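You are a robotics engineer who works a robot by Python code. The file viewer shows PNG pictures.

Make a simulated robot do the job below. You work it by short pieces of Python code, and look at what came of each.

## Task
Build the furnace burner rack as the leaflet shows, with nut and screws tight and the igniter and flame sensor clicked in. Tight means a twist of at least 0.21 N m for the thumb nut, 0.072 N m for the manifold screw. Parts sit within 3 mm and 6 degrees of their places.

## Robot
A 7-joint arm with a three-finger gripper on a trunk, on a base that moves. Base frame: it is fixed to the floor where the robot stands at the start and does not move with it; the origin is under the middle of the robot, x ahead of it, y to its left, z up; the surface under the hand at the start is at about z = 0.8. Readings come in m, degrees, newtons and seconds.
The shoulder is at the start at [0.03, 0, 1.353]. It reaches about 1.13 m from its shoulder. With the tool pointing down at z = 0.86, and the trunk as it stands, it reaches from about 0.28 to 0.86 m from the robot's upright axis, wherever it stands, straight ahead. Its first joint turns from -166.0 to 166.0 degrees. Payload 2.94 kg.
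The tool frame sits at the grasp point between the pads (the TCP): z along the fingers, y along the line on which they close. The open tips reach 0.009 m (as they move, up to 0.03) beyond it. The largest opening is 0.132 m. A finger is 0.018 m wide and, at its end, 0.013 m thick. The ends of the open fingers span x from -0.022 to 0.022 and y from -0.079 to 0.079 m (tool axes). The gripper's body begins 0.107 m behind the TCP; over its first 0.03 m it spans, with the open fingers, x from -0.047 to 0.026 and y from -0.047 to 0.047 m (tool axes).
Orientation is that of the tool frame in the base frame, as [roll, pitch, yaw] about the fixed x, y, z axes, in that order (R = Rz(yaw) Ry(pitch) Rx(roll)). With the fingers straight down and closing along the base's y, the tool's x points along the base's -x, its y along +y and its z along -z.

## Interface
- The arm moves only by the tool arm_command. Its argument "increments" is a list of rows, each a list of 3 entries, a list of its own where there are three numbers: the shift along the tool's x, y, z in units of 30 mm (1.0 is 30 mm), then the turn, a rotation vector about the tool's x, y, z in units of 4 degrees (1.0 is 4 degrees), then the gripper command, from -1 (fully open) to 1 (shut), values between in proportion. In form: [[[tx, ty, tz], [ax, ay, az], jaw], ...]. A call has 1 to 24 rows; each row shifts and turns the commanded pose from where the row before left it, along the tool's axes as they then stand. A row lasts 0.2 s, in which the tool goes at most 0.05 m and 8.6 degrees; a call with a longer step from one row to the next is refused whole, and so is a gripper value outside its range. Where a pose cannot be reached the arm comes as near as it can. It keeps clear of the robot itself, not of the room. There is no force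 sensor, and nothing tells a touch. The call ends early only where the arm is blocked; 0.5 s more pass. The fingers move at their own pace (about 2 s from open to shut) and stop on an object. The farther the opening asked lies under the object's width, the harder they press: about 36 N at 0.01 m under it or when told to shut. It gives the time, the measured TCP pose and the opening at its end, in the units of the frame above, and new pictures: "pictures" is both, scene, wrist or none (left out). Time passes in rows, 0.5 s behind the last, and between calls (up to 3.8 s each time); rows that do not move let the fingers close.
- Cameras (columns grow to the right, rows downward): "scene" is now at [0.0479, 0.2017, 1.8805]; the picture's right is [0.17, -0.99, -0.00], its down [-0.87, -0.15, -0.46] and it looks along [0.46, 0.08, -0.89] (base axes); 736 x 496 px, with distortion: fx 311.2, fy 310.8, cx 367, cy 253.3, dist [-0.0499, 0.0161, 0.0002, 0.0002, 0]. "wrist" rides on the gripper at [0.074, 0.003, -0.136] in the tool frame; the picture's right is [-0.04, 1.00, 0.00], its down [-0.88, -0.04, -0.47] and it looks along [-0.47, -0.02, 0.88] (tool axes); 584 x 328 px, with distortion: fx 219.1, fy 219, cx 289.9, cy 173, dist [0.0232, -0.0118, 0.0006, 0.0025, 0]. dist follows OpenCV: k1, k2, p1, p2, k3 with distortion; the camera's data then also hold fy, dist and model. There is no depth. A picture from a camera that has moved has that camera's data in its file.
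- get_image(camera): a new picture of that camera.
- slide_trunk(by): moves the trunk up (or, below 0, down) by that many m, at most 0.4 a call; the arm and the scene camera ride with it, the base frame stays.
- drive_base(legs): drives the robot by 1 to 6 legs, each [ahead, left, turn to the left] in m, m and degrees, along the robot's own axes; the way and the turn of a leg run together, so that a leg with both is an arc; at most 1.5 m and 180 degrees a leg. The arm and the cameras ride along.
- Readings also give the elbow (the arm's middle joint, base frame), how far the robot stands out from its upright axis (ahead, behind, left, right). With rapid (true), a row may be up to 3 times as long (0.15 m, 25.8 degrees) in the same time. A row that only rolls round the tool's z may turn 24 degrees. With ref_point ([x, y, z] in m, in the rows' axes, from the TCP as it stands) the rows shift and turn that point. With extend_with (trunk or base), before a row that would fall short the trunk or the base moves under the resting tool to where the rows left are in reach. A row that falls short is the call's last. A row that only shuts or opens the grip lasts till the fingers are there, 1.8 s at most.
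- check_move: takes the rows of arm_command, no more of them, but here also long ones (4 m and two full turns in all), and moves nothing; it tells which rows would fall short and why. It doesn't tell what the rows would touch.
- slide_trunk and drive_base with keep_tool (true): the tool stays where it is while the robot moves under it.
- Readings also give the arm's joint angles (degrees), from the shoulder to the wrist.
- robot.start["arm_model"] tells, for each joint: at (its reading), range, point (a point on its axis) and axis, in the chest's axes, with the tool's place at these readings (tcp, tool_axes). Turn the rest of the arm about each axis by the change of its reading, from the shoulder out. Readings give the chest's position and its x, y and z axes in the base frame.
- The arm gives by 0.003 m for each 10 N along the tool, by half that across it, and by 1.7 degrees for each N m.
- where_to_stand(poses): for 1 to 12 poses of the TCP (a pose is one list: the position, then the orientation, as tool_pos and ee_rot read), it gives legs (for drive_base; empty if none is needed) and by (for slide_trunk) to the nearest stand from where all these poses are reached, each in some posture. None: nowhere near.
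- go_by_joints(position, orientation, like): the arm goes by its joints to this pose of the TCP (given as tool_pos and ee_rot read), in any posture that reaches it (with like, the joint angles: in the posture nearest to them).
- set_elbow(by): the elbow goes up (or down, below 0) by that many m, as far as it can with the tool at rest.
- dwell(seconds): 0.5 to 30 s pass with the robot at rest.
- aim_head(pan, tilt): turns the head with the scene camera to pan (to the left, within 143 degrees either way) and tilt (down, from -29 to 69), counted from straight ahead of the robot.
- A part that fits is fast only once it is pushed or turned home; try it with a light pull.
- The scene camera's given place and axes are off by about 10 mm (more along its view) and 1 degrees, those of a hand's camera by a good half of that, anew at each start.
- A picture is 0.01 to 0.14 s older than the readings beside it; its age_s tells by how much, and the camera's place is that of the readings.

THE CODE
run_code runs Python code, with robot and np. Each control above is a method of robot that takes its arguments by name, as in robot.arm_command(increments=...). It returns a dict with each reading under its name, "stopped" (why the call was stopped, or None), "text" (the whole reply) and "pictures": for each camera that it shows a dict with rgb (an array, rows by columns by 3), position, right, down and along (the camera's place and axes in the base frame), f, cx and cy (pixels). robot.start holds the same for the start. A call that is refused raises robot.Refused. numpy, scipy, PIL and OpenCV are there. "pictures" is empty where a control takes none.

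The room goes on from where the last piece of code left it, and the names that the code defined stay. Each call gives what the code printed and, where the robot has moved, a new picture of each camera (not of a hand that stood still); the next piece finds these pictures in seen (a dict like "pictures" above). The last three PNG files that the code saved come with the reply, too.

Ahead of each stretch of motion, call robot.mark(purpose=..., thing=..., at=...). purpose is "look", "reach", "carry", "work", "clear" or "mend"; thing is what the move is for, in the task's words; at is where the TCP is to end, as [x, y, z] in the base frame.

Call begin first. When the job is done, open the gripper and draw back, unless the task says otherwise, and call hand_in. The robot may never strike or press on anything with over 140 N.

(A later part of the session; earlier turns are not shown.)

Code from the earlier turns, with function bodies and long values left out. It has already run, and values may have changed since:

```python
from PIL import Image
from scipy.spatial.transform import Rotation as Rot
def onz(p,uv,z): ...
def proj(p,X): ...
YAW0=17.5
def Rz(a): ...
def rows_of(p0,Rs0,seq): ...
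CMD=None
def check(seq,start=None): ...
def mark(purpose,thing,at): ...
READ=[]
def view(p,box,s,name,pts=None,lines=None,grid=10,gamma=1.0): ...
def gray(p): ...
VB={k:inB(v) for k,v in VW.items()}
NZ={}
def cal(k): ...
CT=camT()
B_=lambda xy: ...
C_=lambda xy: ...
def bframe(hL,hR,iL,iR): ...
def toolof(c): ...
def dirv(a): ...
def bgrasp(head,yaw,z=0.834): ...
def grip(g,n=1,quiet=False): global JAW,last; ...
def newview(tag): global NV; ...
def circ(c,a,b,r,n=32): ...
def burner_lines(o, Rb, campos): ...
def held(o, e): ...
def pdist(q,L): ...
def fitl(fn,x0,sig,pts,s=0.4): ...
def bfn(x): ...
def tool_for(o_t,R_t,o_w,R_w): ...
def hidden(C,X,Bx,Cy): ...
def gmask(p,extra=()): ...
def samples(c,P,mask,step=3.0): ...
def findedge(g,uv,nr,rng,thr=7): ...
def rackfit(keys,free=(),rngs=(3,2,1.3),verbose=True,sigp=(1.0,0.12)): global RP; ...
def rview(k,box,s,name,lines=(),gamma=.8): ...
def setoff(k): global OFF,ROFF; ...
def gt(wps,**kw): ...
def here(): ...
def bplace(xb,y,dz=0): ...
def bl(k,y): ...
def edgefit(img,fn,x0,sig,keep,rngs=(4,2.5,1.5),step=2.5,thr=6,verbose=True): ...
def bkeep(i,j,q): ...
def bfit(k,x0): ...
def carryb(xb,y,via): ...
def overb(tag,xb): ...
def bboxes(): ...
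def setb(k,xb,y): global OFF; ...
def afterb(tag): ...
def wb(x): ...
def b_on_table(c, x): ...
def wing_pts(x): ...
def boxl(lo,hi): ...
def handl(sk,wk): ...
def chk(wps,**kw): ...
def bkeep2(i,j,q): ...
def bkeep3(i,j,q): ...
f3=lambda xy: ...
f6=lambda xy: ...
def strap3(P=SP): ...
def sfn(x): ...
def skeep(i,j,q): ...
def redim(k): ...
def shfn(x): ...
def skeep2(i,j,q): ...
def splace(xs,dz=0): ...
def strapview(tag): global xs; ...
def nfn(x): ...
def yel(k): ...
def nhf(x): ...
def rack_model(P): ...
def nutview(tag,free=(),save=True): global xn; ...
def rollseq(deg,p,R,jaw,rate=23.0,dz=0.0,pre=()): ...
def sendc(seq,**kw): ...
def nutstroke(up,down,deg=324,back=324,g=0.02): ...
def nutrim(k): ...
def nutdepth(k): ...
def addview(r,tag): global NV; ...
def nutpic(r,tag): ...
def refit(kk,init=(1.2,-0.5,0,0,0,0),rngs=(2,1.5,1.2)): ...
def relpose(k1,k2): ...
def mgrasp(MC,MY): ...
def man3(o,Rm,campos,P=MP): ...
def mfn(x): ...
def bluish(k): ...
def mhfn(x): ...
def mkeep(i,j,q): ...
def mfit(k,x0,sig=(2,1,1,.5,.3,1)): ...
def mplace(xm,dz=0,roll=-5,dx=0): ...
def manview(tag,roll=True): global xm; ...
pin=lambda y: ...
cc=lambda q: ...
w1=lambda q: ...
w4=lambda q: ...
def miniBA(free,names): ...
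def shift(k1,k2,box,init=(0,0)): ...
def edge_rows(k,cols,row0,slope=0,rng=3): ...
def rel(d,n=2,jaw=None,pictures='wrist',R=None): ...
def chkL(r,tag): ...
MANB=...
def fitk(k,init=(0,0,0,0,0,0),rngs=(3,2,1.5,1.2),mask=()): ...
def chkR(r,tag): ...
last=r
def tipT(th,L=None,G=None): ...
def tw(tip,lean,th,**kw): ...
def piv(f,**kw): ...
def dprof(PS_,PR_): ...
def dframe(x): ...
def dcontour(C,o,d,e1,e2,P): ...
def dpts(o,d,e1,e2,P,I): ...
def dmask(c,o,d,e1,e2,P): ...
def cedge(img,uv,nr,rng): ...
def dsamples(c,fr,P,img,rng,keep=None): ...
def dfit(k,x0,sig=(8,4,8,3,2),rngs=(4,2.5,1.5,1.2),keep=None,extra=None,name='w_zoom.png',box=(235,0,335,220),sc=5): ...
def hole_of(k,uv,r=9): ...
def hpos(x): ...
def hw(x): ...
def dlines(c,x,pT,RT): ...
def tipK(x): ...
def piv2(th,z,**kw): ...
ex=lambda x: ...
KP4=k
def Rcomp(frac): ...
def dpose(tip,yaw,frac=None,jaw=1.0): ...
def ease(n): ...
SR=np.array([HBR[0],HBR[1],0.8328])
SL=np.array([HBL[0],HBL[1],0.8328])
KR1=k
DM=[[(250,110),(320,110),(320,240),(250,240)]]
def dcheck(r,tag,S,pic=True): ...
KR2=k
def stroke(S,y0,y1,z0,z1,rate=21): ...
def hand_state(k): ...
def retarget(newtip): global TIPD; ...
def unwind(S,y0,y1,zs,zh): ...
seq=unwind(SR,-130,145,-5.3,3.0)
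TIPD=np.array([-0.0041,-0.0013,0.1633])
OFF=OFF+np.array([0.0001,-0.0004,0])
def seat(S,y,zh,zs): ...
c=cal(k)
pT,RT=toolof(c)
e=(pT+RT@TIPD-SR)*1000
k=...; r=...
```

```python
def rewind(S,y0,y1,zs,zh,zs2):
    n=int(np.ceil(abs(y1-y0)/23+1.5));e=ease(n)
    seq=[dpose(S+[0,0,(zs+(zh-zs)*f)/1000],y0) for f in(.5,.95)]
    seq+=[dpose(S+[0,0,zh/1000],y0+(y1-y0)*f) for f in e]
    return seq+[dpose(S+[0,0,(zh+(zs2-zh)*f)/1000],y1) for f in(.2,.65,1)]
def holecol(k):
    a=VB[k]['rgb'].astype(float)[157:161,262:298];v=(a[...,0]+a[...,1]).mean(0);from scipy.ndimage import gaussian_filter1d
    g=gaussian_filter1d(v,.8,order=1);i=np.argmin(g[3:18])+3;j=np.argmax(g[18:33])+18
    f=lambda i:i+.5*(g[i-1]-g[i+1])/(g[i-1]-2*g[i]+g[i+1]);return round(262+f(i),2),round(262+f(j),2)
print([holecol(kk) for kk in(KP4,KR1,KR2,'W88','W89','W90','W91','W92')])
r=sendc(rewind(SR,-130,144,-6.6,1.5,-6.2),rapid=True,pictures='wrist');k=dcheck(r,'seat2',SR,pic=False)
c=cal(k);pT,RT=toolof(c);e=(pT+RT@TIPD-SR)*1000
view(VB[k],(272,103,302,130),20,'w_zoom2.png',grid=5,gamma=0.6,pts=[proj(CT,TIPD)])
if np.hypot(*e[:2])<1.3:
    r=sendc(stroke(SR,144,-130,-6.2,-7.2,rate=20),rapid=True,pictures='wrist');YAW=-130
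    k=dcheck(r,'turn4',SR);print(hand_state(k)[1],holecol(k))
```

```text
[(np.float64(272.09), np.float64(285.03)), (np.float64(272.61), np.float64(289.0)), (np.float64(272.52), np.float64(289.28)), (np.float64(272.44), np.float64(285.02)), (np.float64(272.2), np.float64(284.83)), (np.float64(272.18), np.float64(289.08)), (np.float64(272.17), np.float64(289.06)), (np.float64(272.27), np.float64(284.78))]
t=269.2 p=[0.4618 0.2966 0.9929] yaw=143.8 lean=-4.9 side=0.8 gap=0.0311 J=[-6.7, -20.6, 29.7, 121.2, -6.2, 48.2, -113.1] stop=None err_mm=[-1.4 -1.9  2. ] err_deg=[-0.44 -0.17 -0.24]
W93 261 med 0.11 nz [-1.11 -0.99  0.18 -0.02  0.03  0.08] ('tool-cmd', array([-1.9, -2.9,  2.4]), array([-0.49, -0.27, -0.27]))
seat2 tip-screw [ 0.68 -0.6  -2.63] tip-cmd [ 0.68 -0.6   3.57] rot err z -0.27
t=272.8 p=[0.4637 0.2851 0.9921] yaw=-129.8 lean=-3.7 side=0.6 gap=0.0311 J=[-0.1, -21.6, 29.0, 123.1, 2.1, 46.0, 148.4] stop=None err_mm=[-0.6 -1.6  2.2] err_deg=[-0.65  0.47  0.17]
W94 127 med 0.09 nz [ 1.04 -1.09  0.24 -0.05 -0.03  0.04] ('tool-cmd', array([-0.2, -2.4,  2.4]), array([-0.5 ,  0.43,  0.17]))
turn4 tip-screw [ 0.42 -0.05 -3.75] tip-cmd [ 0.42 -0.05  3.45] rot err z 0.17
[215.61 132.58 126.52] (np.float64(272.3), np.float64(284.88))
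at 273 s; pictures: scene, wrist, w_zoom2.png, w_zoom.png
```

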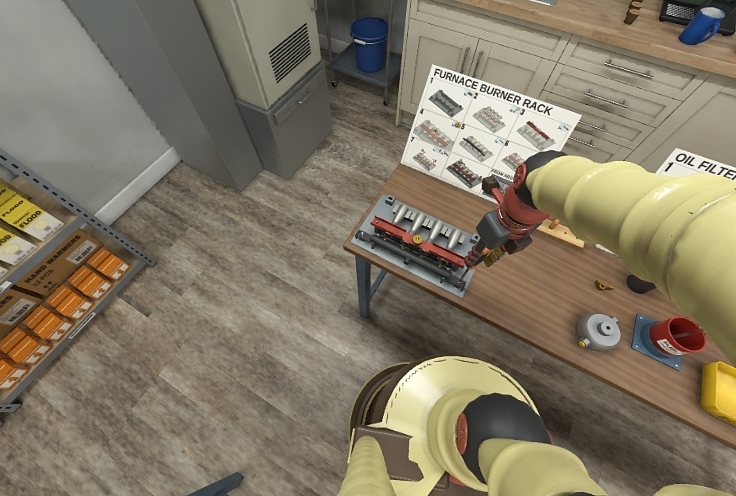

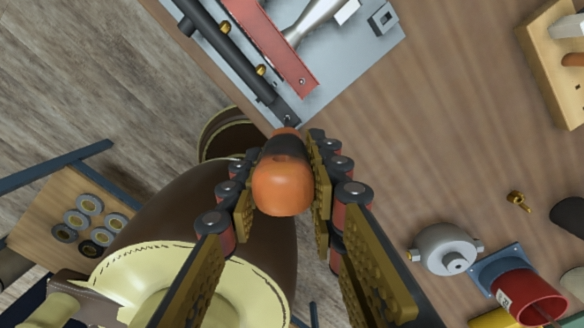

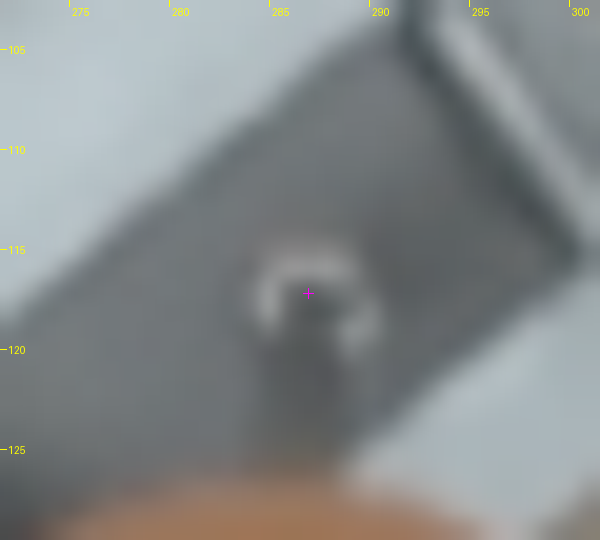

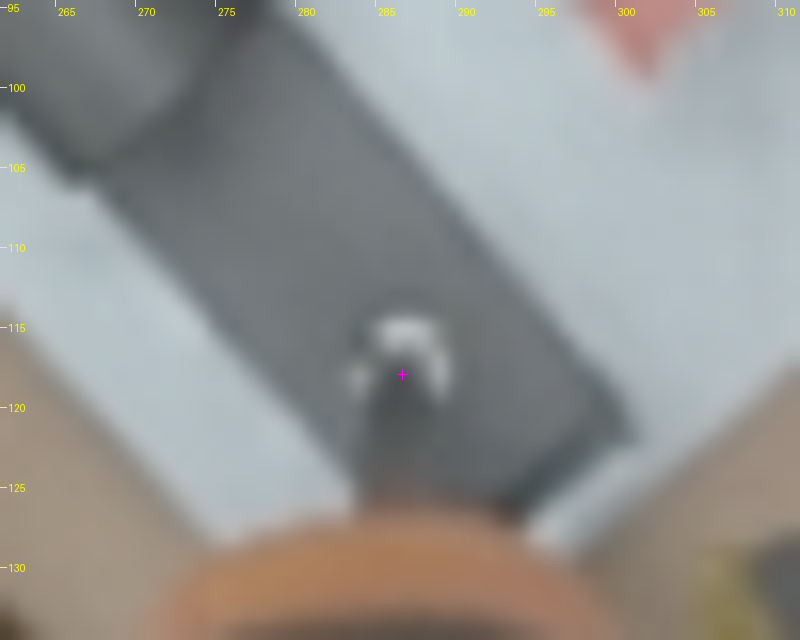

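```python
LOG=[]
def dstate(r,tag,S):
    k=addview(r,tag);VB[k]['mask']=DM;VB[k]['xbox']=bboxes()+MANB;NZ[k]=np.zeros(6);rackfit([k],rngs=(3,2,1.5,1.2),sigp=(1.5,.15),verbose=False)
    pT,RT=toolof(cal(k));t=pT+RT@TIPD;tc=CMD[0]+CMD[1]@TIPD+OFF
    lag=np.degrees(Rot.from_matrix(RT@CMD[1].T).as_rotvec())[2];e=(t-S)*1000
    print(tag,k,'tip',e.round(2),'preload',round((t-tc)[2]*1000,2),'lag',round(lag,2),'hole',np.array(holecol(k)),hand_state(k)[1],'gap',r['finger_gap'],'J7',r['joint angles'][6],r['stopped'] or '')
    LOG.append((tag,k,e,lag));return k,e,lag
def strip(keys,name='w_zoom.png',box=(274,106,300,128),s=12):
    ims=[view(VB[k],box,s,None,grid=0,gamma=.6,pts=[]) for k in keys];w,h=ims[0].size;im=Image.new('RGB',(w*len(ims),h))
    for i,a in enumerate(ims):im.paste(a,(i*w,0))
    im.save(name)
def cycle(S,ya,yb,zs,zh,z0,z1,parts,tag,lagmax=0.36):
    global YAW
    r=sendc(rewind(S,YAW,ya,zs,zh,z0),rapid=True,pictures='wrist',quiet=True);YAW=ya;k,e,lag=dstate(r,tag+'seat',S);ks=[k]
    if np.hypot(*e[:2])>1.4: print('not centred');strip(ks);return
    for i in range(parts):
        y=ya+(yb-ya)*(i+1)/parts
        r=sendc(stroke(S,YAW,y,z0+(z1-z0)*i/parts,z0+(z1-z0)*(i+1)/parts,rate=20),rapid=True,pictures='wrist',quiet=True);YAW=y
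        k,e,lag=dstate(r,f'{tag}y{y:.0f}',S);ks.append(k)
        if lag>lagmax or np.hypot(*e[:2])>1.8 or r['stopped']: print('stop');break
    strip(ks)
cycle(SR,144,-130,-7.2,0.8,-6.9,-7.8,3,'R4')
```

```text
R4seat W95 tip [ 0.51 -0.59 -3.02] preload 3.88 lag -0.24 hole [272.29 289.16] [215.48 132.68 126.51] gap 0.0311 J7 -113.0 
R4y53 W96 tip [ 0.35  0.8  -3.21] preload 3.99 lag 0.02 hole [272.37 285.53] [216.45 132.57 126.42] gap 0.0311 J7 -26.8 
R4y-39 W97 tip [ 1.42 -0.37 -3.32] preload 4.18 lag -0.16 hole [271.99 285.67] [216.53 132.51 126.42] gap 0.0311 J7 54.4 
R4y-130 W98 tip [ 1.33  0.17 -4.32] preload 3.48 lag -0.09 hole [272.46 284.93] [215.54 133.3  126.57] gap 0.0311 J7 149.1
at 283 s; pictures: scene, wrist, w_zoom.png
```

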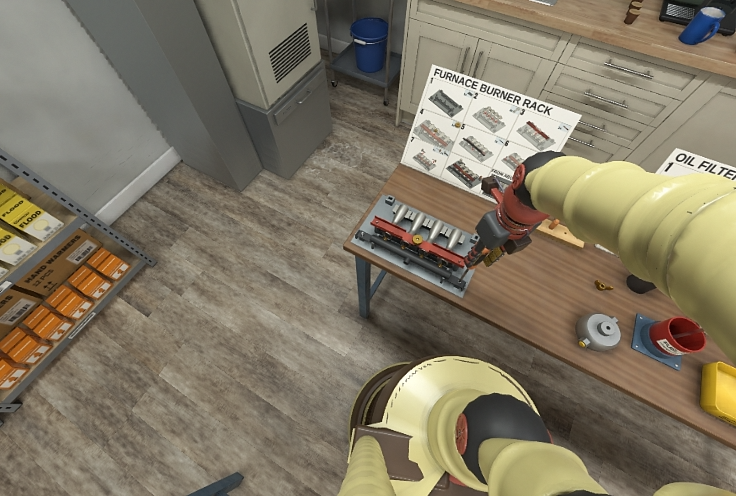

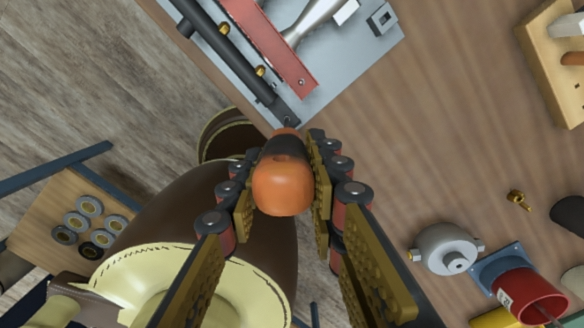

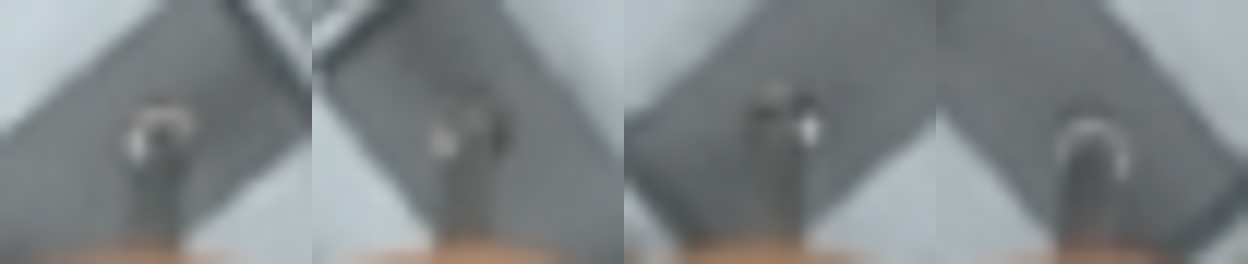

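```python
OFF=OFF+np.array([0.0007,0,0])
cycle(SR,144,-130,-7.8,0.2,-7.5,-8.3,3,'R5')
```

```text
R5seat W99 tip [ 1.39  0.86 -0.74] preload 6.76 lag -0.15 hole [272.48 289.19] [215.49 133.55 126.54] gap 0.0311 J7 -113.1 
not centred
at 287 s; pictures: scene, wrist, w_zoom.png
```

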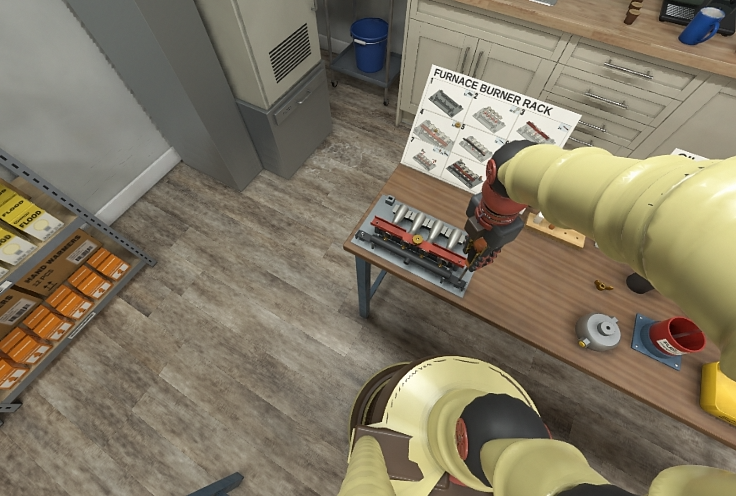

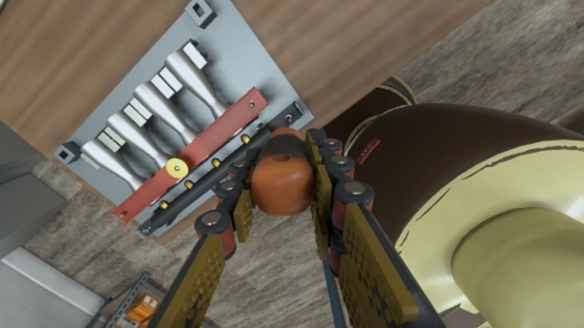

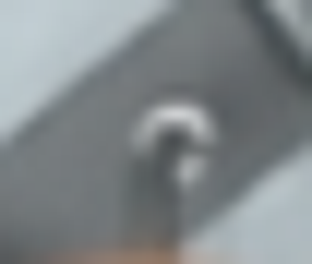

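```python
ims=[]
for kk in('W90','W95','W99'):
    c=cal(kk);ims.append(view(c,(276,107,298,129),18,None,grid=5,gamma=0.6,pts=[proj(c,SR-[0,0,.003]),proj(CT,TIPD)]))
im=Image.new('RGB',(396*3,396))
for i,a in enumerate(ims):im.paste(a,(i*396,0))
im.save('w_zoom.png')
for kk in('W90','W95','W99'):
    g=gray(VB[kk]);print(kk);print(g[112:126,281:293].round(0).astype(int))
```

```text
W90
[[ 72  71  70  66  60  57  57  55  52  50  51  52]
 [ 72  72  68  63  70  85  85  77  60  48  48  50]
 [ 71  70  70  90 124 136 126 123  94  52  47  52]
 [ 72  69  84 127 134 121 129 131 139  73  46  53]
 [ 71  66  83 136 152 113 115 143 176  90  49  56]
 [ 71  69  80 112 109  66  55  85 134  76  54  59]
 [ 69  68  66  76  70  45  37  43  68  60  58  61]
 [ 68  68  66  59  52  41  39  40  55  64  61  63]
 [ 68  68  67  61  49  45  42  43  58  63  71  88]
 [ 68  68  68  61  53  48  44  45  60  80 114 136]
 [ 68  69  68  62  54  50  48  49  73 111 142 150]
 [ 68  69  68  61  55  53  51  59 105 141 148 148]
 [ 67  68  65  59  57  56  52  64 121 149 147 147]
 [ 68  68  67  61  60  59  56  65 119 148 147 146]]
W95
[[ 81  76  78  78  76  74  75  73  70  67  64  62]
 [ 78  77  79  77  75  72  71  69  67  63  60  59]
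 [ 78  79  76  77  71  67  63  69  65  58  57  57]
 [ 79  78  76  74  83 100  98  95  82  62  56  56]
 [ 78  77  73  71  91  84  68  76  87  65  55  56]
 [ 77  75  70  86 120  67  46  60  68  57  57  57]
 [ 76  74  69  84 118  71  50  50  54  57  60  61]
 [ 75  74  69  65  78  56  48  42  48  61  65  64]
 [ 75  73  73  62  53  49  46  42  51  68  68  66]
 [ 74  75  73  65  51  49  47  46  61  72  70  66]
 [ 73  73  72  66  55  52  48  50  65  71  70  70]
 [ 73  73  73  65  55  52  49  51  65  72  80 103]
 [ 75  76  73  63  57  55  52  52  66  90 118 145]
 [ 73  74  72  65  62  59  56  55  85 125 147 151]]
W99
[[ 78  72  70  75  73  70  70  69  68  66  61  58]
 [ 71  74  73  73  72  68  62  59  58  59  55  53]
 [ 76  74  74  74  70  68  82  90  89  71  53  50]
 [ 75  73  72  71  74 110 156 178 172 139  73  48]
 [ 74  73  72  73  93 125 102  88 105 150  97  55]
 [ 73  73  72  76  99  99  55  38  56  98  92  62]
 [ 73  71  72  70  78  70  44  41  59  67  64  58]
 [ 71  71  70  65  55  52  43  54 107 106  72  58]
 [ 72  73  69  61  50  47  42  67 125 100  69  62]
 [ 71  70  69  60  49  48  44  54  87  74  66  63]
 [ 70  70  69  59  52  51  47  48  68  69  67  64]
 [ 71  70  70  61  55  53  51  52  69  68  69  84]
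 [ 69  70  70  62  57  56  54  52  67  72  92 116]
 [ 68  70  69  62  60  59  54  52  76  99 126 135]]
at 287 s; pictures: w_zoom.png
```

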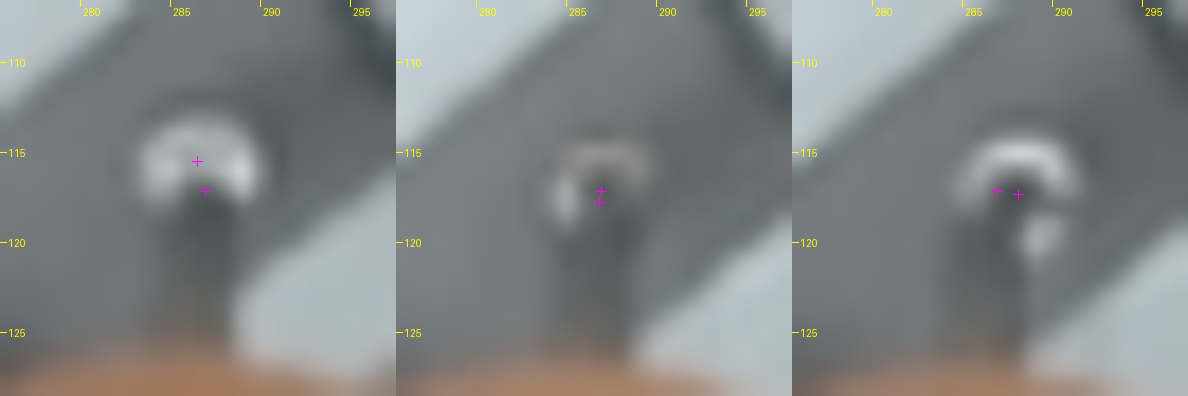

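```python
print(last['joint angles'],last['chest position'],[ (x[1]['joint angles'],x[1]['chest position']) for x in READ[-5:-4]])
mark('mend','manifold screw',SR+[0,0,0.16])
OFF_old=OFF.copy()
s1=dpose(SR+[0,0,-0.002],144);OFF=OFF+np.array([0.0009,0.0008,0])
r=sendc([s1,dpose(SR+[0,0,0.001],144)],pictures='wrist',quiet=True);k,e,lag=dstate(r,'Rfree',SR)
c=cal(k);view(c,(276,107,298,129),30,'w_zoom.png',grid=5,gamma=0.6,pts=[proj(c,SR-[0,0,.003]),proj(CT,TIPD)]);print(gray(c)[112:126,281:293].round(0).astype(int))
```

```text
[-6.8, -19.5, 28.3, 121.6, -6.2, 48.2, -113.1] [0.0624, 0.1778, 1.0737] [([-6.8, -19.7, 28.9, 121.3, -6.3, 48.3, -113.0], [0.0629, 0.1779, 1.0736])]
Rfree W100 tip [ 0.05 -0.22  0.64] preload -0.36 lag -0.22 hole [272.47 289.14] [215.49 133.49 126.55] gap 0.0311 J7 -113.2 
[[ 82  83  81  81  77  76  73  73  72  68  66  64]
 [ 82  83  83  78  71  70  75  66  64  62  61  60]
 [ 83  81  81  79  98 126 137 113  80  58  56  56]
 [ 83  81  79 102 165 196 192 180 142  70  51  56]
 [ 82  81  75 102 155 143 156 130 134  70  50  56]
 [ 81  78  75 108 166 129 139 129 134  69  52  59]
 [ 80  78  76  94 127  83  88  84 117  70  58  63]
 [ 80  77  76  74  78  52  50  52  87  68  65  67]
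 [ 79  78  76  65  54  49  47  49  70  72  69  68]
 [ 79  78  75  62  51  51  49  53  73  74  69  75]
 [ 79  78  76  63  55  53  49  53  73  73  81 110]
 [ 77  78  75  64  58  56  53  52  74  93 128 155]
 [ 77  77  76  66  59  59  54  57  97 130 155 158]
 [ 77  77  75  66  63  62  56  70 135 159 159 156]]
at 287 s; pictures: scene, wrist, w_zoom.png
```

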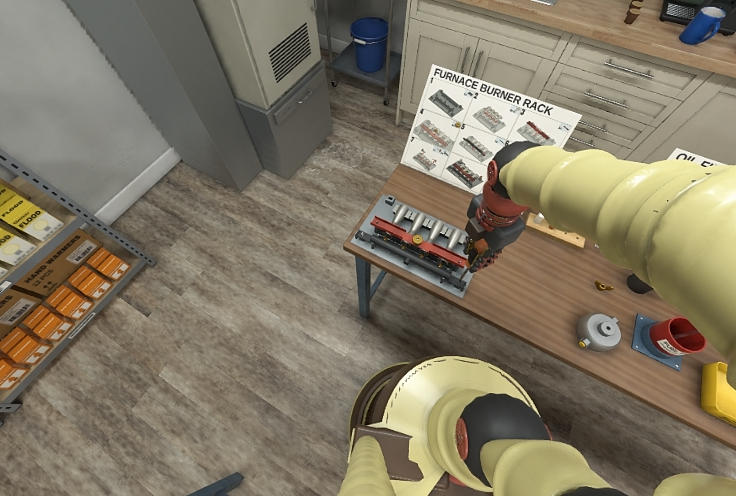

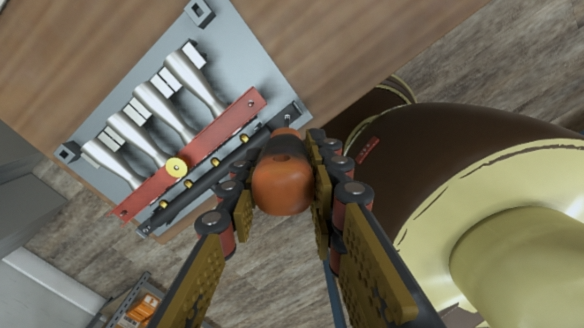

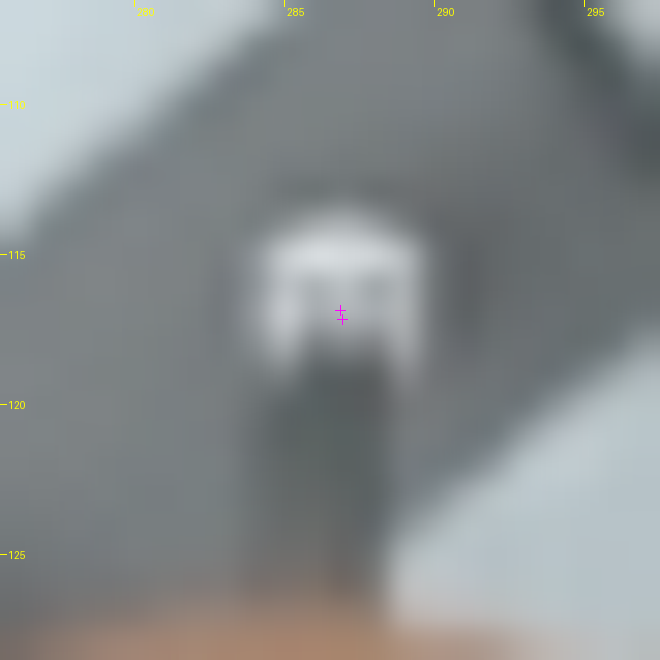

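```python
TIPD=np.array([-0.0055,-0.0017,0.1633]);AXD=dframe([0,0,0,-5.4,-0.6])[1]
OFF=OFF+np.array([0.0,-0.0002,0])
mark('work','manifold screw',SR+[0,0,0.157])
def drive(S,zh,z0,z1,yb,parts,tag,zexp,lagmax=0.36):
    global YAW
    ya=YAW
    r=sendc([dpose(S+[0,0,(zh+(z0-zh)*f)/1000],ya) for f in(0.08,.5,1)],pictures='wrist',quiet=True);k,e,lag=dstate(r,tag+'seat',S);ks=[k]
    if np.hypot(*e[:2])>1.5 or e[2]>zexp+1.6: print('not in');strip(ks);return
    for i in range(parts):
        y=ya+(yb-ya)*(i+1)/parts
        r=sendc(stroke(S,YAW,y,z0+(z1-z0)*i/parts,z0+(z1-z0)*(i+1)/parts,rate=20),rapid=True,pictures='wrist',quiet=True);YAW=y
        k,e,lag=dstate(r,f'{tag}y{y:.0f}',S);ks.append(k)
        if lag>lagmax or np.hypot(*e[:2])>2.2 or r['stopped']: print('stop');break
    strip(ks)
drive(SR,1.0,-6.7,-7.6,-130,3,'R5',-3.6)
```

```text
R5seat W101 tip [-0.18 -0.26 -3.85] preload 2.85 lag -0.26 hole [272.46 289.29] [215.47 133.48 126.51] gap 0.0311 J7 -112.9 
R5y53 W102 tip [-0.47  0.36 -4.12] preload 2.88 lag -0.2 hole [272.88 285.29] [216.67 133.48 126.59] gap 0.0311 J7 -26.6 
R5y-39 W103 tip [ 0.23  1.05 -4.22] preload 3.08 lag -0.15 hole [272.33 285.33] [215.46 133.41 126.64] gap 0.0311 J7 53.3 
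R5y-130 W104 tip [ 0.57 -0.13 -5.  ] preload 2.6 lag -0.31 hole [272.61 284.88] [215.54 133.54 127.25] gap 0.0311 J7 148.7
at 294 s; pictures: scene, wrist, w_zoom.png
```

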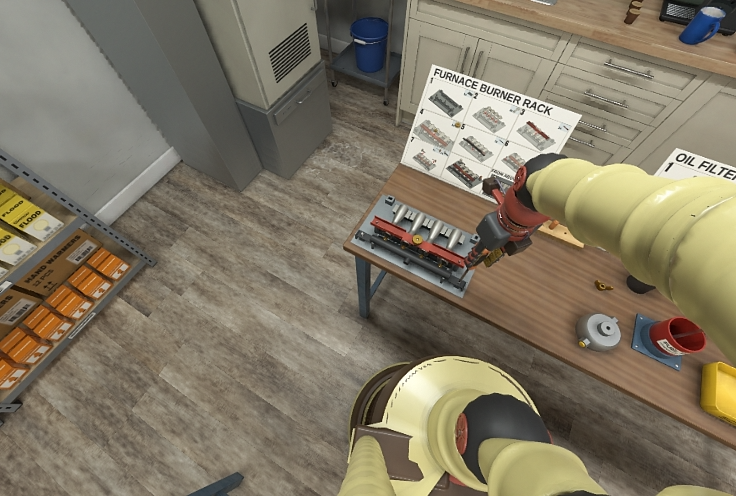

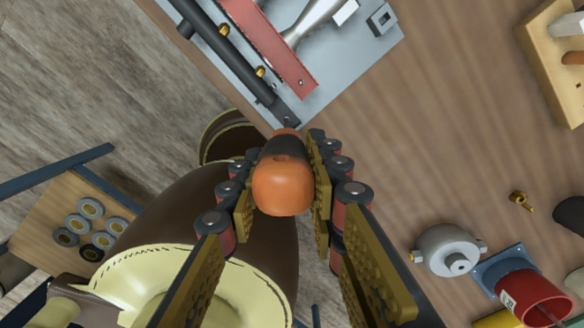

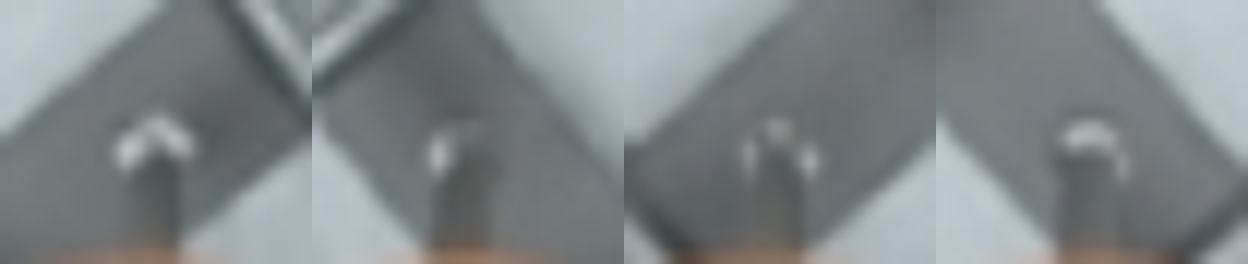

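```python
def back(S,ya,zs,zh,tag,ztop):
    global YAW
    n=int(np.ceil(abs(ya-YAW)/23+1.5));e=ease(n)
    seq=[dpose(S+[0,0,(zs+(zh-zs)*f)/1000],YAW) for f in(.5,.95)]+[dpose(S+[0,0,zh/1000],YAW+(ya-YAW)*f) for f in e]
    r=sendc(seq,rapid=True,pictures='wrist',quiet=True);YAW=ya;k,e,lag=dstate(r,tag,S);c=cal(k)
    view(c,(276,107,298,129),24,'w_zoom.png',grid=5,gamma=0.6,pts=[proj(c,S+[0,0,ztop/1000]),proj(CT,TIPD)]);print(proj(c,S+[0,0,ztop/1000]).round(1),proj(CT,TIPD).round(1));print(gray(c)[114:123,282:292].round(0).astype(int));return k,e
k,e=back(SR,144,-7.6,0.8,'R6free',-3.3)
```

```text
R6free W105 tip [-0.11 -1.14  1.6 ] preload 0.8 lag -0.53 hole [272.56 289.23] [215.48 133.53 127.25] gap 0.0311 J7 -112.5 
[286.  118.1] [286.7 118.3]
[[ 83  80  76  72  67  69  68  62  62  60]
 [ 81  78  84  93  92  86  65  61  61  59]
 [ 78  88 145 170 179 160  94  61  57  56]
 [ 76 101 177 152 141 126  82  63  58  57]
 [ 76 103 168 115  87  84  72  66  59  59]
 [ 76  96 142  84  57  54  54  65  65  64]
 [ 78  79  87  59  51  48  48  71  70  69]
 [ 79  77  67  54  52  46  47  74  75  71]
 [ 79  77  66  56  53  48  48  71  72  75]]
at 297 s; pictures: scene, wrist, w_zoom.png
```

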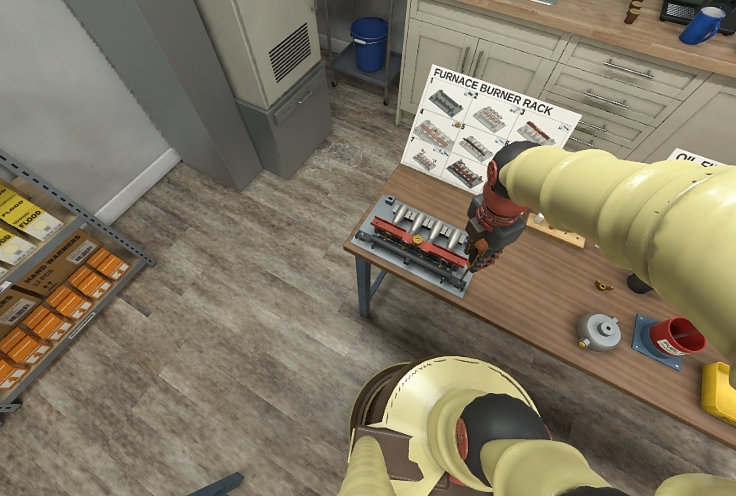

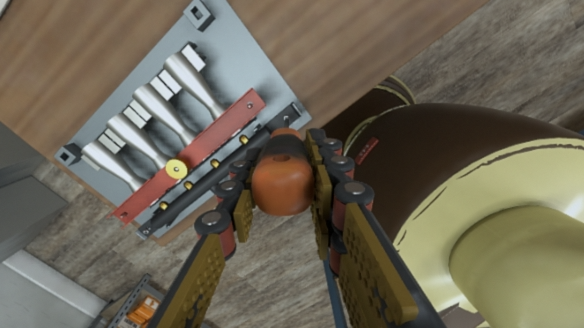

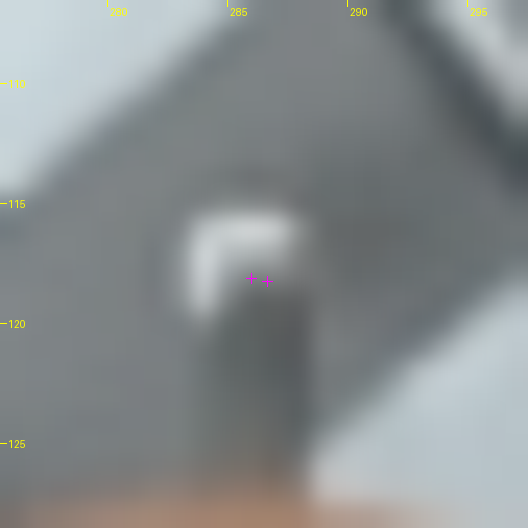

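```python
TIPD=np.array([-0.0060,-0.0017,0.1633]);AXD=dframe([0,0,0,-5.55,-0.6])[1]
OFF=OFF+np.array([0.0,-0.0008,0])
drive(SR,0.8,-7.5,-8.4,-130,3,'R6',-4.5,lagmax=0.3)
```

```text
R6seat W106 tip [-0.43  0.03 -4.48] preload 3.02 lag -0.5 hole [272.41 289.28] [215.5  133.51 126.63] gap 0.0311 J7 -111.2 
R6y53 W107 tip [ 0.07  0.98 -4.5 ] preload 3.3 lag -0.06 hole [272.78 285.38] [217.51 133.55 126.59] gap 0.0311 J7 -26.0 
R6y-39 W108 tip [ 0.53  0.65 -4.94] preload 3.16 lag -0.23 hole [272.34 285.77] [215.45 133.55 127.46] gap 0.0311 J7 53.6 
R6y-130 W109 tip [ 1.17  0.96 -5.42] preload 2.98 lag -0.32 hole [272.45 285.08] [215.51 133.6  127.53] gap 0.0311 J7 148.7
at 304 s; pictures: scene, wrist, w_zoom.png
```

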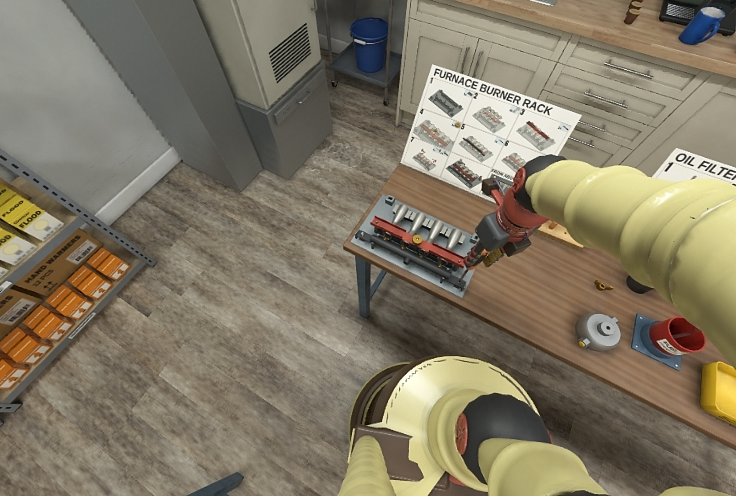

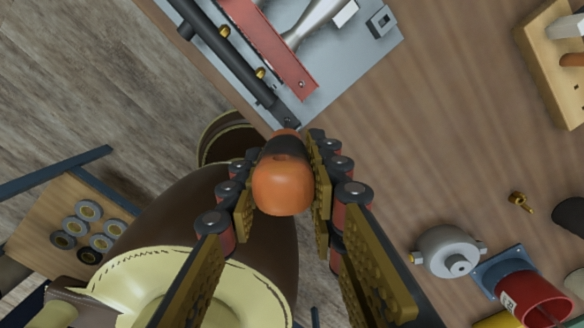

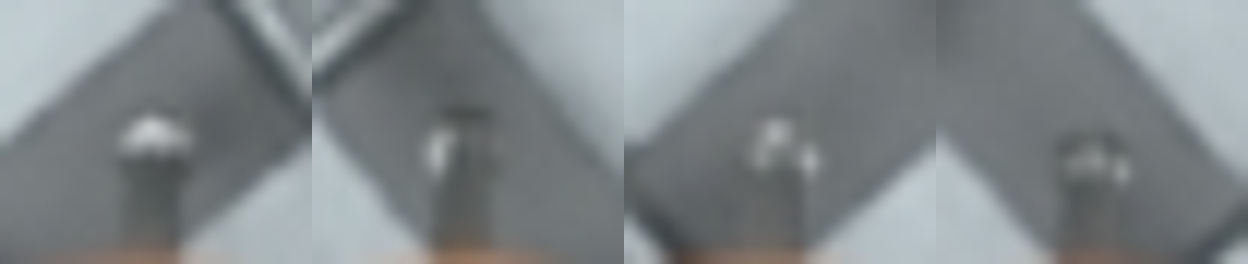

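```python
k,e=back(SR,144,-8.4,0.2,'R7free',-3.9)
```

```text
R7free W110 tip [-1.05  0.51  0.32] preload 0.12 lag -0.21 hole [272.39 289.01] [215.42 133.66 127.53] gap 0.0311 J7 -112.7 
[286.5 117.2] [286.7 118.6]
[[ 81  79  74  77 100 103  89  72  61  59]
 [ 79  75  84 137 194 203 168 108  62  54]
 [ 77  77 114 161 180 190 181 138  77  51]
 [ 76  94 162 200 203 194 140  90  63  51]
 [ 75  89 143 171 167 154 105  68  56  52]
 [ 74  75 107 154 131 111 109  79  61  58]
 [ 76  73  80 103  84  75  84  71  65  65]
 [ 77  76  68  63  59  57  60  68  70  66]
 [ 77  75  68  58  58  57  55  67  71  72]]
at 308 s; pictures: scene, wrist, w_zoom.png
```

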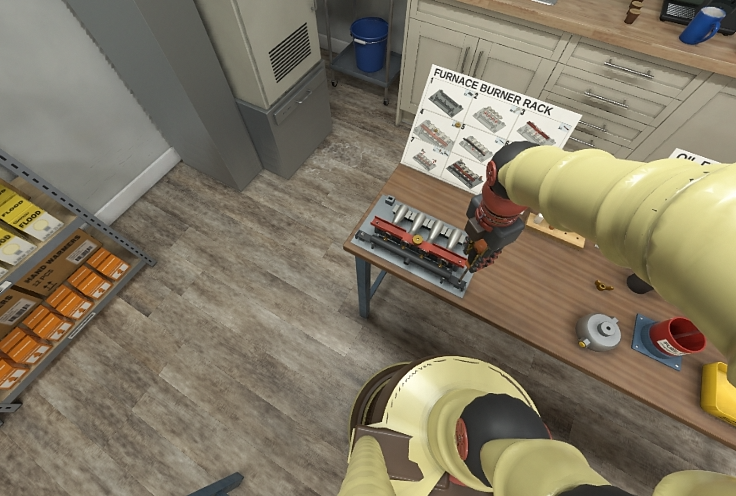

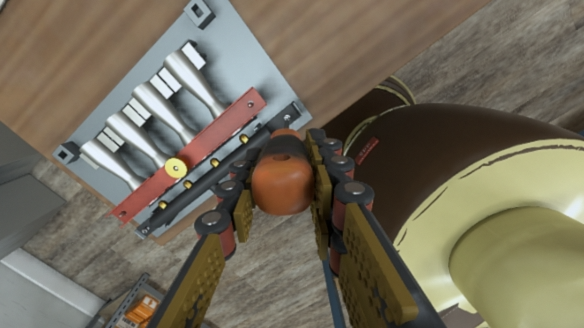

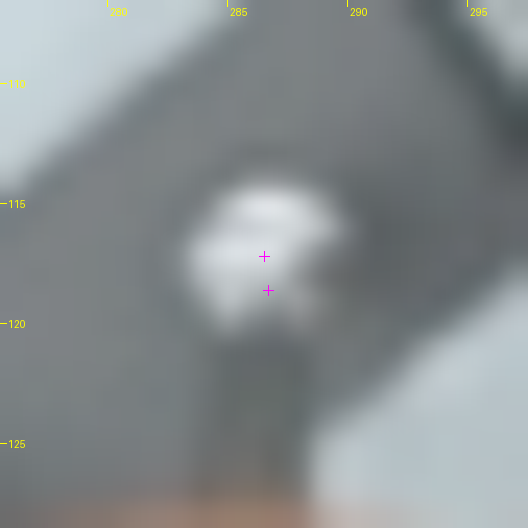

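```python
TIPD=np.array([-0.0079,-0.0017,0.1633]);AXD=dframe([0,0,0,-6.2,-0.6])[1]
OFF6=OFF.copy()
def drive(S,zh,z0,z1,yb,parts,tag,zexp,oseat,ostroke,lagmax=0.3):
    global YAW,OFF
    ya=YAW;OFF=oseat.copy()
    r=sendc([dpose(S+[0,0,(zh+(z0-zh)*f)/1000],ya) for f in(0.08,.5,1)],pictures='wrist',quiet=True);k,e,lag=dstate(r,tag+'seat',S);ks=[k]
    if np.hypot(*e[:2])>1.6 or e[2]>zexp+1.6: print('not in');strip(ks);return
    for i in range(parts):
        y=ya+(yb-ya)*(i+1)/parts;OFF=ostroke.copy()
        seq=stroke(S,YAW,y,z0+(z1-z0)*i/parts,z0+(z1-z0)*(i+1)/parts,rate=20)
        if i==0: seq=[(p+(ostroke-oseat)*(1-f),R,j) for (p,R,j),f in zip(seq,ease(len(seq)))]
        r=sendc(seq,rapid=True,pictures='wrist',quiet=True);YAW=y
        k,e,lag=dstate(r,f'{tag}y{y:.0f}',S);ks.append(k)
        if lag>lagmax or np.hypot(*e[:2])>2.4 or r['stopped']: print('stop');break
    strip(ks)
drive(SR,0.2,-8.1,-8.9,-130,3,'R7',-5.1,OFF6+[-0.0008,0.0004,0],OFF6+[0.0005,0.0009,0],lagmax=0.25)
```

```text
R7seat W111 tip [-0.23 -0.25 -4.98] preload 3.12 lag -0.31 hole [272.66 288.91] [215.   133.68 127.58] gap 0.0311 J7 -111.2 
R7y53 W112 tip [-0.44  0.39 -5.71] preload 2.66 lag 0.04 hole [272.73 285.39] [218.5  133.68 127.63] gap 0.0311 J7 -26.2 
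R7y-39 W113 tip [ 0.04  1.04 -5.67] preload 2.97 lag 0.07 hole [272.68 285.15] [214.52 133.64 128.5 ] gap 0.0311 J7 52.6 
R7y-130 W114 tip [ 0.77  0.27 -6.28] preload 2.62 lag 0.59 hole [272.54 284.96] [215.46 133.68 128.48] gap 0.0311 J7 147.0 
stop
at 314 s; pictures: scene, wrist, w_zoom.png
```

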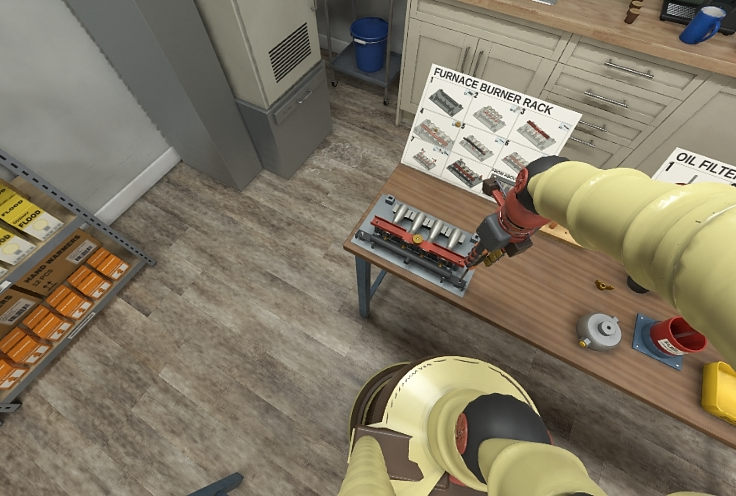

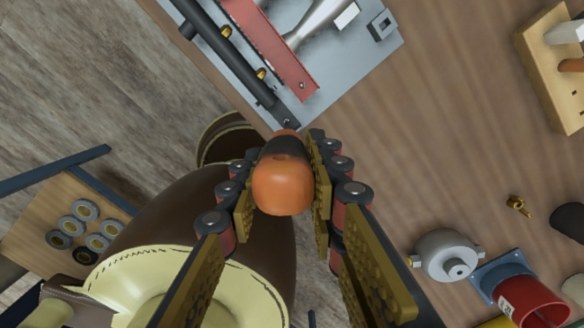

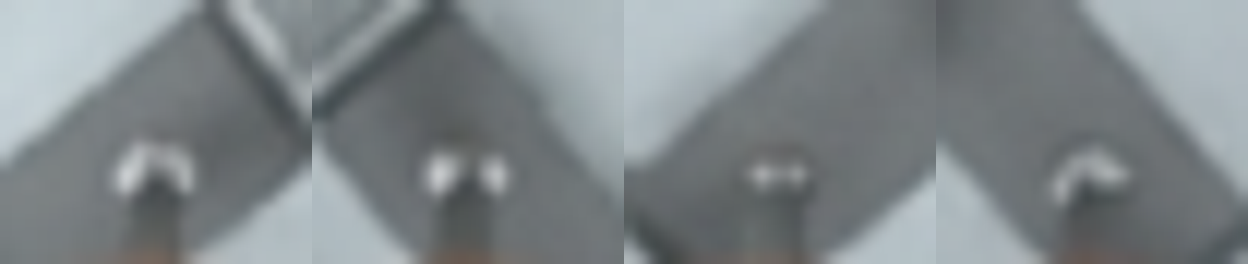

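```python
for cm,rr in READ[-34:]:
    R=Rz(-YAW0 if abs(YAW0)>1 else -np.degrees(YAW0))@Rot.from_euler('xyz',rr['ee_rot'],degrees=True).as_matrix()
    print(rr['t'],np.degrees(Rot.from_matrix(R@cm[1].T).as_rotvec()).round(2),rr['joint angles'],rr['chest position'],rr['robot x, y, heading'])
```

```text
240.4 [-0.2   0.16  0.06] [3.6, 2.6, 36.0, 97.2, -40.2, 63.0, 131.4] [0.0661, 0.1795, 1.0727] [0.0637, 0.1792, 37.6]
243.0 [-0.12 -0.1   0.  ] [4.2, -1.4, 31.5, 96.7, -16.0, 57.8, 115.1] [0.0659, 0.1793, 1.0727] [0.0637, 0.1793, 37.6]
244.7 [-0.02 -0.1   0.1 ] [3.4, 0.4, 33.1, 96.6, -16.5, 54.8, 116.8] [0.0641, 0.1787, 1.0737] [0.0637, 0.1793, 37.6]
246.2 [-0.1  -0.1  -0.22] [5.4, -1.6, 32.2, 97.3, -2.5, 52.3, 106.5] [0.0646, 0.1791, 1.0739] [0.0637, 0.1792, 37.6]
247.9 [-0.2   0.1  -0.12] [5.8, -1.7, 32.0, 97.3, -0.2, 52.4, 104.6] [0.0648, 0.1802, 1.0722] [0.0637, 0.1793, 37.6]
251.3 [-0.43  0.24 -0.33] [-3.4, -23.1, 31.9, 119.8, -2.1, 49.6, -153.1] [0.0639, 0.1779, 1.072] [0.0637, 0.1792, 37.6]
252.3 [-0.44  0.03  0.07] [-3.5, -22.7, 32.3, 119.7, -2.2, 48.7, -153.3] [0.0613, 0.1779, 1.0735] [0.0637, 0.1792, 37.6]
254.4 [-0.46  0.2  -0.3 ] [-3.0, -18.6, 32.3, 115.6, -1.3, 53.4, -24.1] [0.0639, 0.1786, 1.0727] [0.0637, 0.1792, 37.6]
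257.1 [ 0.05  0.56 -0.19] [-0.4, -21.8, 31.3, 120.1, 1.7, 48.3, 149.4] [0.0626, 0.1791, 1.0732] [0.0637, 0.1792, 37.6]
260.6 [-0.46  0.11 -0.43] [-4.5, -20.8, 30.2, 119.6, -3.5, 50.3, -118.0] [0.0641, 0.1796, 1.073] [0.0637, 0.1792, 37.6]
261.7 [-0.43  0.18 -0.16] [-6.6, -21.4, 30.8, 120.5, -5.9, 48.6, -114.6] [0.0638, 0.1793, 1.0731] [0.0637, 0.1792, 37.6]
265.2 [-0.43  0.42  0.08] [-0.1, -22.5, 30.0, 122.7, 2.2, 46.1, 148.5] [0.0628, 0.1778, 1.0735] [0.0637, 0.1793, 37.6]
269.2 [-0.44 -0.17 -0.24] [-6.7, -20.6, 29.7, 121.2, -6.2, 48.2, -113.1] [0.0632, 0.1782, 1.0735] [0.0637, 0.1792, 37.6]
272.8 [-0.65  0.47  0.17] [-0.1, -21.6, 29.0, 123.1, 2.1, 46.0, 148.4] [0.0628, 0.1778, 1.0735] [0.0637, 0.1793, 37.6]
277.0 [-0.57  0.17 -0.27] [-6.8, -19.7, 28.9, 121.3, -6.3, 48.3, -113.0] [0.0629, 0.1779, 1.0736] [0.0637, 0.1792, 37.6]
278.8 [-0.68  0.09  0.04] [-4.3, -14.8, 29.2, 115.8, -2.7, 54.2, -26.8] [0.062, 0.1796, 1.0727] [0.0637, 0.1792, 37.6]
280.6 [-0.84  0.29 -0.19] [1.8, -16.4, 29.2, 117.7, 4.2, 52.1, 54.4] [0.0635, 0.1777, 1.0731] [0.0637, 0.1792, 37.6]
282.6 [-0.57  0.41 -0.13] [-0.4, -21.2, 28.4, 123.6, 1.8, 45.5, 149.1] [0.0633, 0.1777, 1.0731] [0.0637, 0.1793, 37.6]
286.5 [-0.46 -0.03 -0.05] [-6.8, -19.5, 28.3, 121.6, -6.2, 48.2, -113.1] [0.0624, 0.1778, 1.0737] [0.0637, 0.1792, 37.6]
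287.3 [-0.36 -0.23 -0.33] [-6.7, -20.1, 28.1, 122.1, -6.1, 48.4, -113.2] [0.0632, 0.1783, 1.0731] [0.0637, 0.1793, 37.6]
288.1 [-0.29  0.04 -0.25] [-6.7, -19.9, 28.5, 122.2, -6.4, 47.7, -112.9] [0.0629, 0.1782, 1.0734] [0.0637, 0.1792, 37.6]
290.1 [-0.54 -0.14 -0.25] [-4.2, -14.8, 28.9, 116.3, -2.7, 54.1, -26.6] [0.0633, 0.1783, 1.0733] [0.0637, 0.1792, 37.6]
291.9 [-0.43  0.01 -0.13] [2.2, -16.5, 28.9, 118.2, 5.0, 51.8, 53.3] [0.0629, 0.1779, 1.0733] [0.0637, 0.1793, 37.6]
293.8 [-0.47  0.32 -0.23] [0.0, -21.3, 28.0, 124.2, 2.3, 44.9, 148.7] [0.0631, 0.178, 1.0733] [0.0637, 0.1792, 37.6]
297.4 [-0.43  0.02 -0.45] [-6.8, -20.0, 27.7, 122.3, -6.6, 48.4, -112.5] [0.0633, 0.1784, 1.0732] [0.0637, 0.1792, 37.6]
298.5 [-0.64 -0.28 -0.46] [-7.5, -19.8, 28.3, 122.6, -7.4, 47.4, -111.2] [0.0629, 0.178, 1.0733] [0.0637, 0.1792, 37.6]
300.3 [-0.79 -0.2  -0.03] [-4.7, -14.4, 28.6, 116.4, -3.2, 54.1, -26.0] [0.0636, 0.1783, 1.0733] [0.0637, 0.1792, 37.6]
302.1 [-0.67  0.03 -0.21] [2.1, -16.1, 28.5, 118.4, 4.9, 51.7, 53.6] [0.063, 0.1779, 1.0733] [0.0637, 0.1792, 37.6]
304.1 [-0.44 -0.22 -0.26] [-0.2, -21.3, 27.7, 124.8, 2.3, 44.2, 148.7] [0.0628, 0.1779, 1.0733] [0.0637, 0.1792, 37.6]
307.8 [-0.29  0.21 -0.05] [-6.9, -19.6, 27.4, 122.5, -6.5, 48.2, -112.7] [0.0644, 0.1783, 1.0718] [0.0637, 0.1793, 37.6]
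308.7 [-0.42  0.03 -0.26] [-7.5, -19.6, 28.0, 122.8, -7.7, 47.1, -111.2] [0.064, 0.1779, 1.072] [0.0637, 0.1792, 37.6]
310.4 [-0.34 -0.42  0.06] [-4.6, -14.3, 28.5, 116.6, -3.3, 54.2, -26.2] [0.0645, 0.1781, 1.0719] [0.0637, 0.1792, 37.6]
312.2 [-0.57 -0.16  0.07] [2.4, -16.0, 28.4, 118.5, 5.6, 51.8, 52.6] [0.0632, 0.1778, 1.0734] [0.0637, 0.1793, 37.6]
313.9 [-0.37 -0.16  0.64] [0.2, -21.7, 27.5, 125.2, 2.9, 43.9, 147.0] [0.0621, 0.1783, 1.0707] [0.0637, 0.1793, 37.6]
at 314 s; pictures: none, as the robot has not moved
```

```python
mark('clear','manifold screw',SR+[0,0,0.175])
r=sendc([dpose(SR+[0,0,-0.0075],-128.8),dpose(SR+[0,0,-0.003],-128.5),dpose(SR+[0,0,0.004],-128.5)],pictures='wrist',quiet=True);YAW=-128.5
k,e,lag=dstate(r,'Rout',SR);KROUT=k
OFF=np.array([-0.0015,-0.0025,-0.001])
n=18;e=ease(n);Y1=205.
pts=np.array([SR+[0,0,0.004],SR+[0,0.008,0.028],SR+[0,0.05,0.038],SL+[0,-0.04,0.038],SL+[0,-0.003,0.022],SL+[0,0,0.008]]);tt=np.array([0,.1,.22,.76,.9,1])
seq=[dpose([np.interp(f,tt,pts[:,i]) for i in range(3)],YAW+(Y1-YAW)*f) for f in e]
st=[dpose(SL,Y1-305*f) for f in ease(14)]
print(check(seq[2::3]+st,(CMD[0],CMD[1]))['text'])
rows=rows_of(CMD[0],CMD[1],seq);print(np.round([[np.linalg.norm(r[0])*30,np.linalg.norm(r[1])*4] for r in rows],1).T)
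mark('carry','screwdriver',seq[-1][0]+OFF)
r=sendc(seq,rapid=True,pictures='wrist');YAW=Y1
k,e,lag=dstate(r,'Lfree',SL);c=cal(k);KL1=k
view(c,(276,107,298,129),30,'w_zoom.png',grid=5,gamma=0.6,pts=[proj(c,SL),proj(CT,TIPD)]);print(proj(c,SL).round(1),proj(CT,TIPD).round(1));print(gray(c)[112:125,281:293].round(0).astype(int))
```

```text
Rout W115 tip [ 0.24 -0.79  4.11] preload 0.11 lag -0.46 hole [272.62 284.89] [215.46 133.68 128.46] gap 0.0311 J7 146.5 
every row is in reach
every row is in reach
[[ 6.4 13.  17.3 22.8 24.3 25.6 25.9 25.9 25.6 25.  24.2 23.3 22.3 17.1 15.3 10.7  7.3  3.4]
 [ 8.1 17.2 20.2 20.2 20.2 20.2 20.2 20.2 20.2 20.2 20.2 20.2 20.2 20.2 20.2 20.2 17.2  8.1]]
t=319.5 p=[0.4649 0.5829 1.004 ] yaw=-155.4 lean=-5.2 side=1.1 gap=0.0311 J=[-34.4, 2.3, 24.4, 98.3, -4.4, 50.8, -147.7] stop=None err_mm=[ 1.1 -1.6 -1.1] err_deg=[-0.66  0.11 -0.48]
Lfree W116 tip [ 2.72 -1.34  7.27] preload -0.73 lag -0.41 hole [272.8  284.83] [215.39 134.55 128.5 ] gap 0.0311 J7 -147.7 
[285.1 120.6] [286.8 120.1]
[[ 69  69  69  67  66  67  73  83  83  96 119 130]
 [ 69  68  69  67  68  67  67  66  62  67  81  98]
 [ 67  67  68  66  66  67  67  66  66  68  65  68]
 [ 65  65  65  66  66  66  66  64  65  66  67  64]
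 [ 63  63  64  67  69  68  66  64  66  66  65  65]
 [ 62  61  65  76  78  74  64  61  63  63  65  65]
 [ 60  58  71  85  74  83  74  58  58  61  62  62]
 [ 59  61  97  74  52  73 100  68  54  55  57  60]
 [ 57  69 120  64  35  60 111  76  51  53  54  56]
 [ 59  68 115  64  36  43  68  51  47  51  53  53]
 [ 60  69 113  85  49  42  46  46  45  51  50  51]
 [ 61  60  72  68  47  44  46  47  48  48  51  50]
 [ 59  58  56  52  46  46  48  49  50  50  50  50]]
at 320 s; pictures: scene, wrist, w_zoom.png
```

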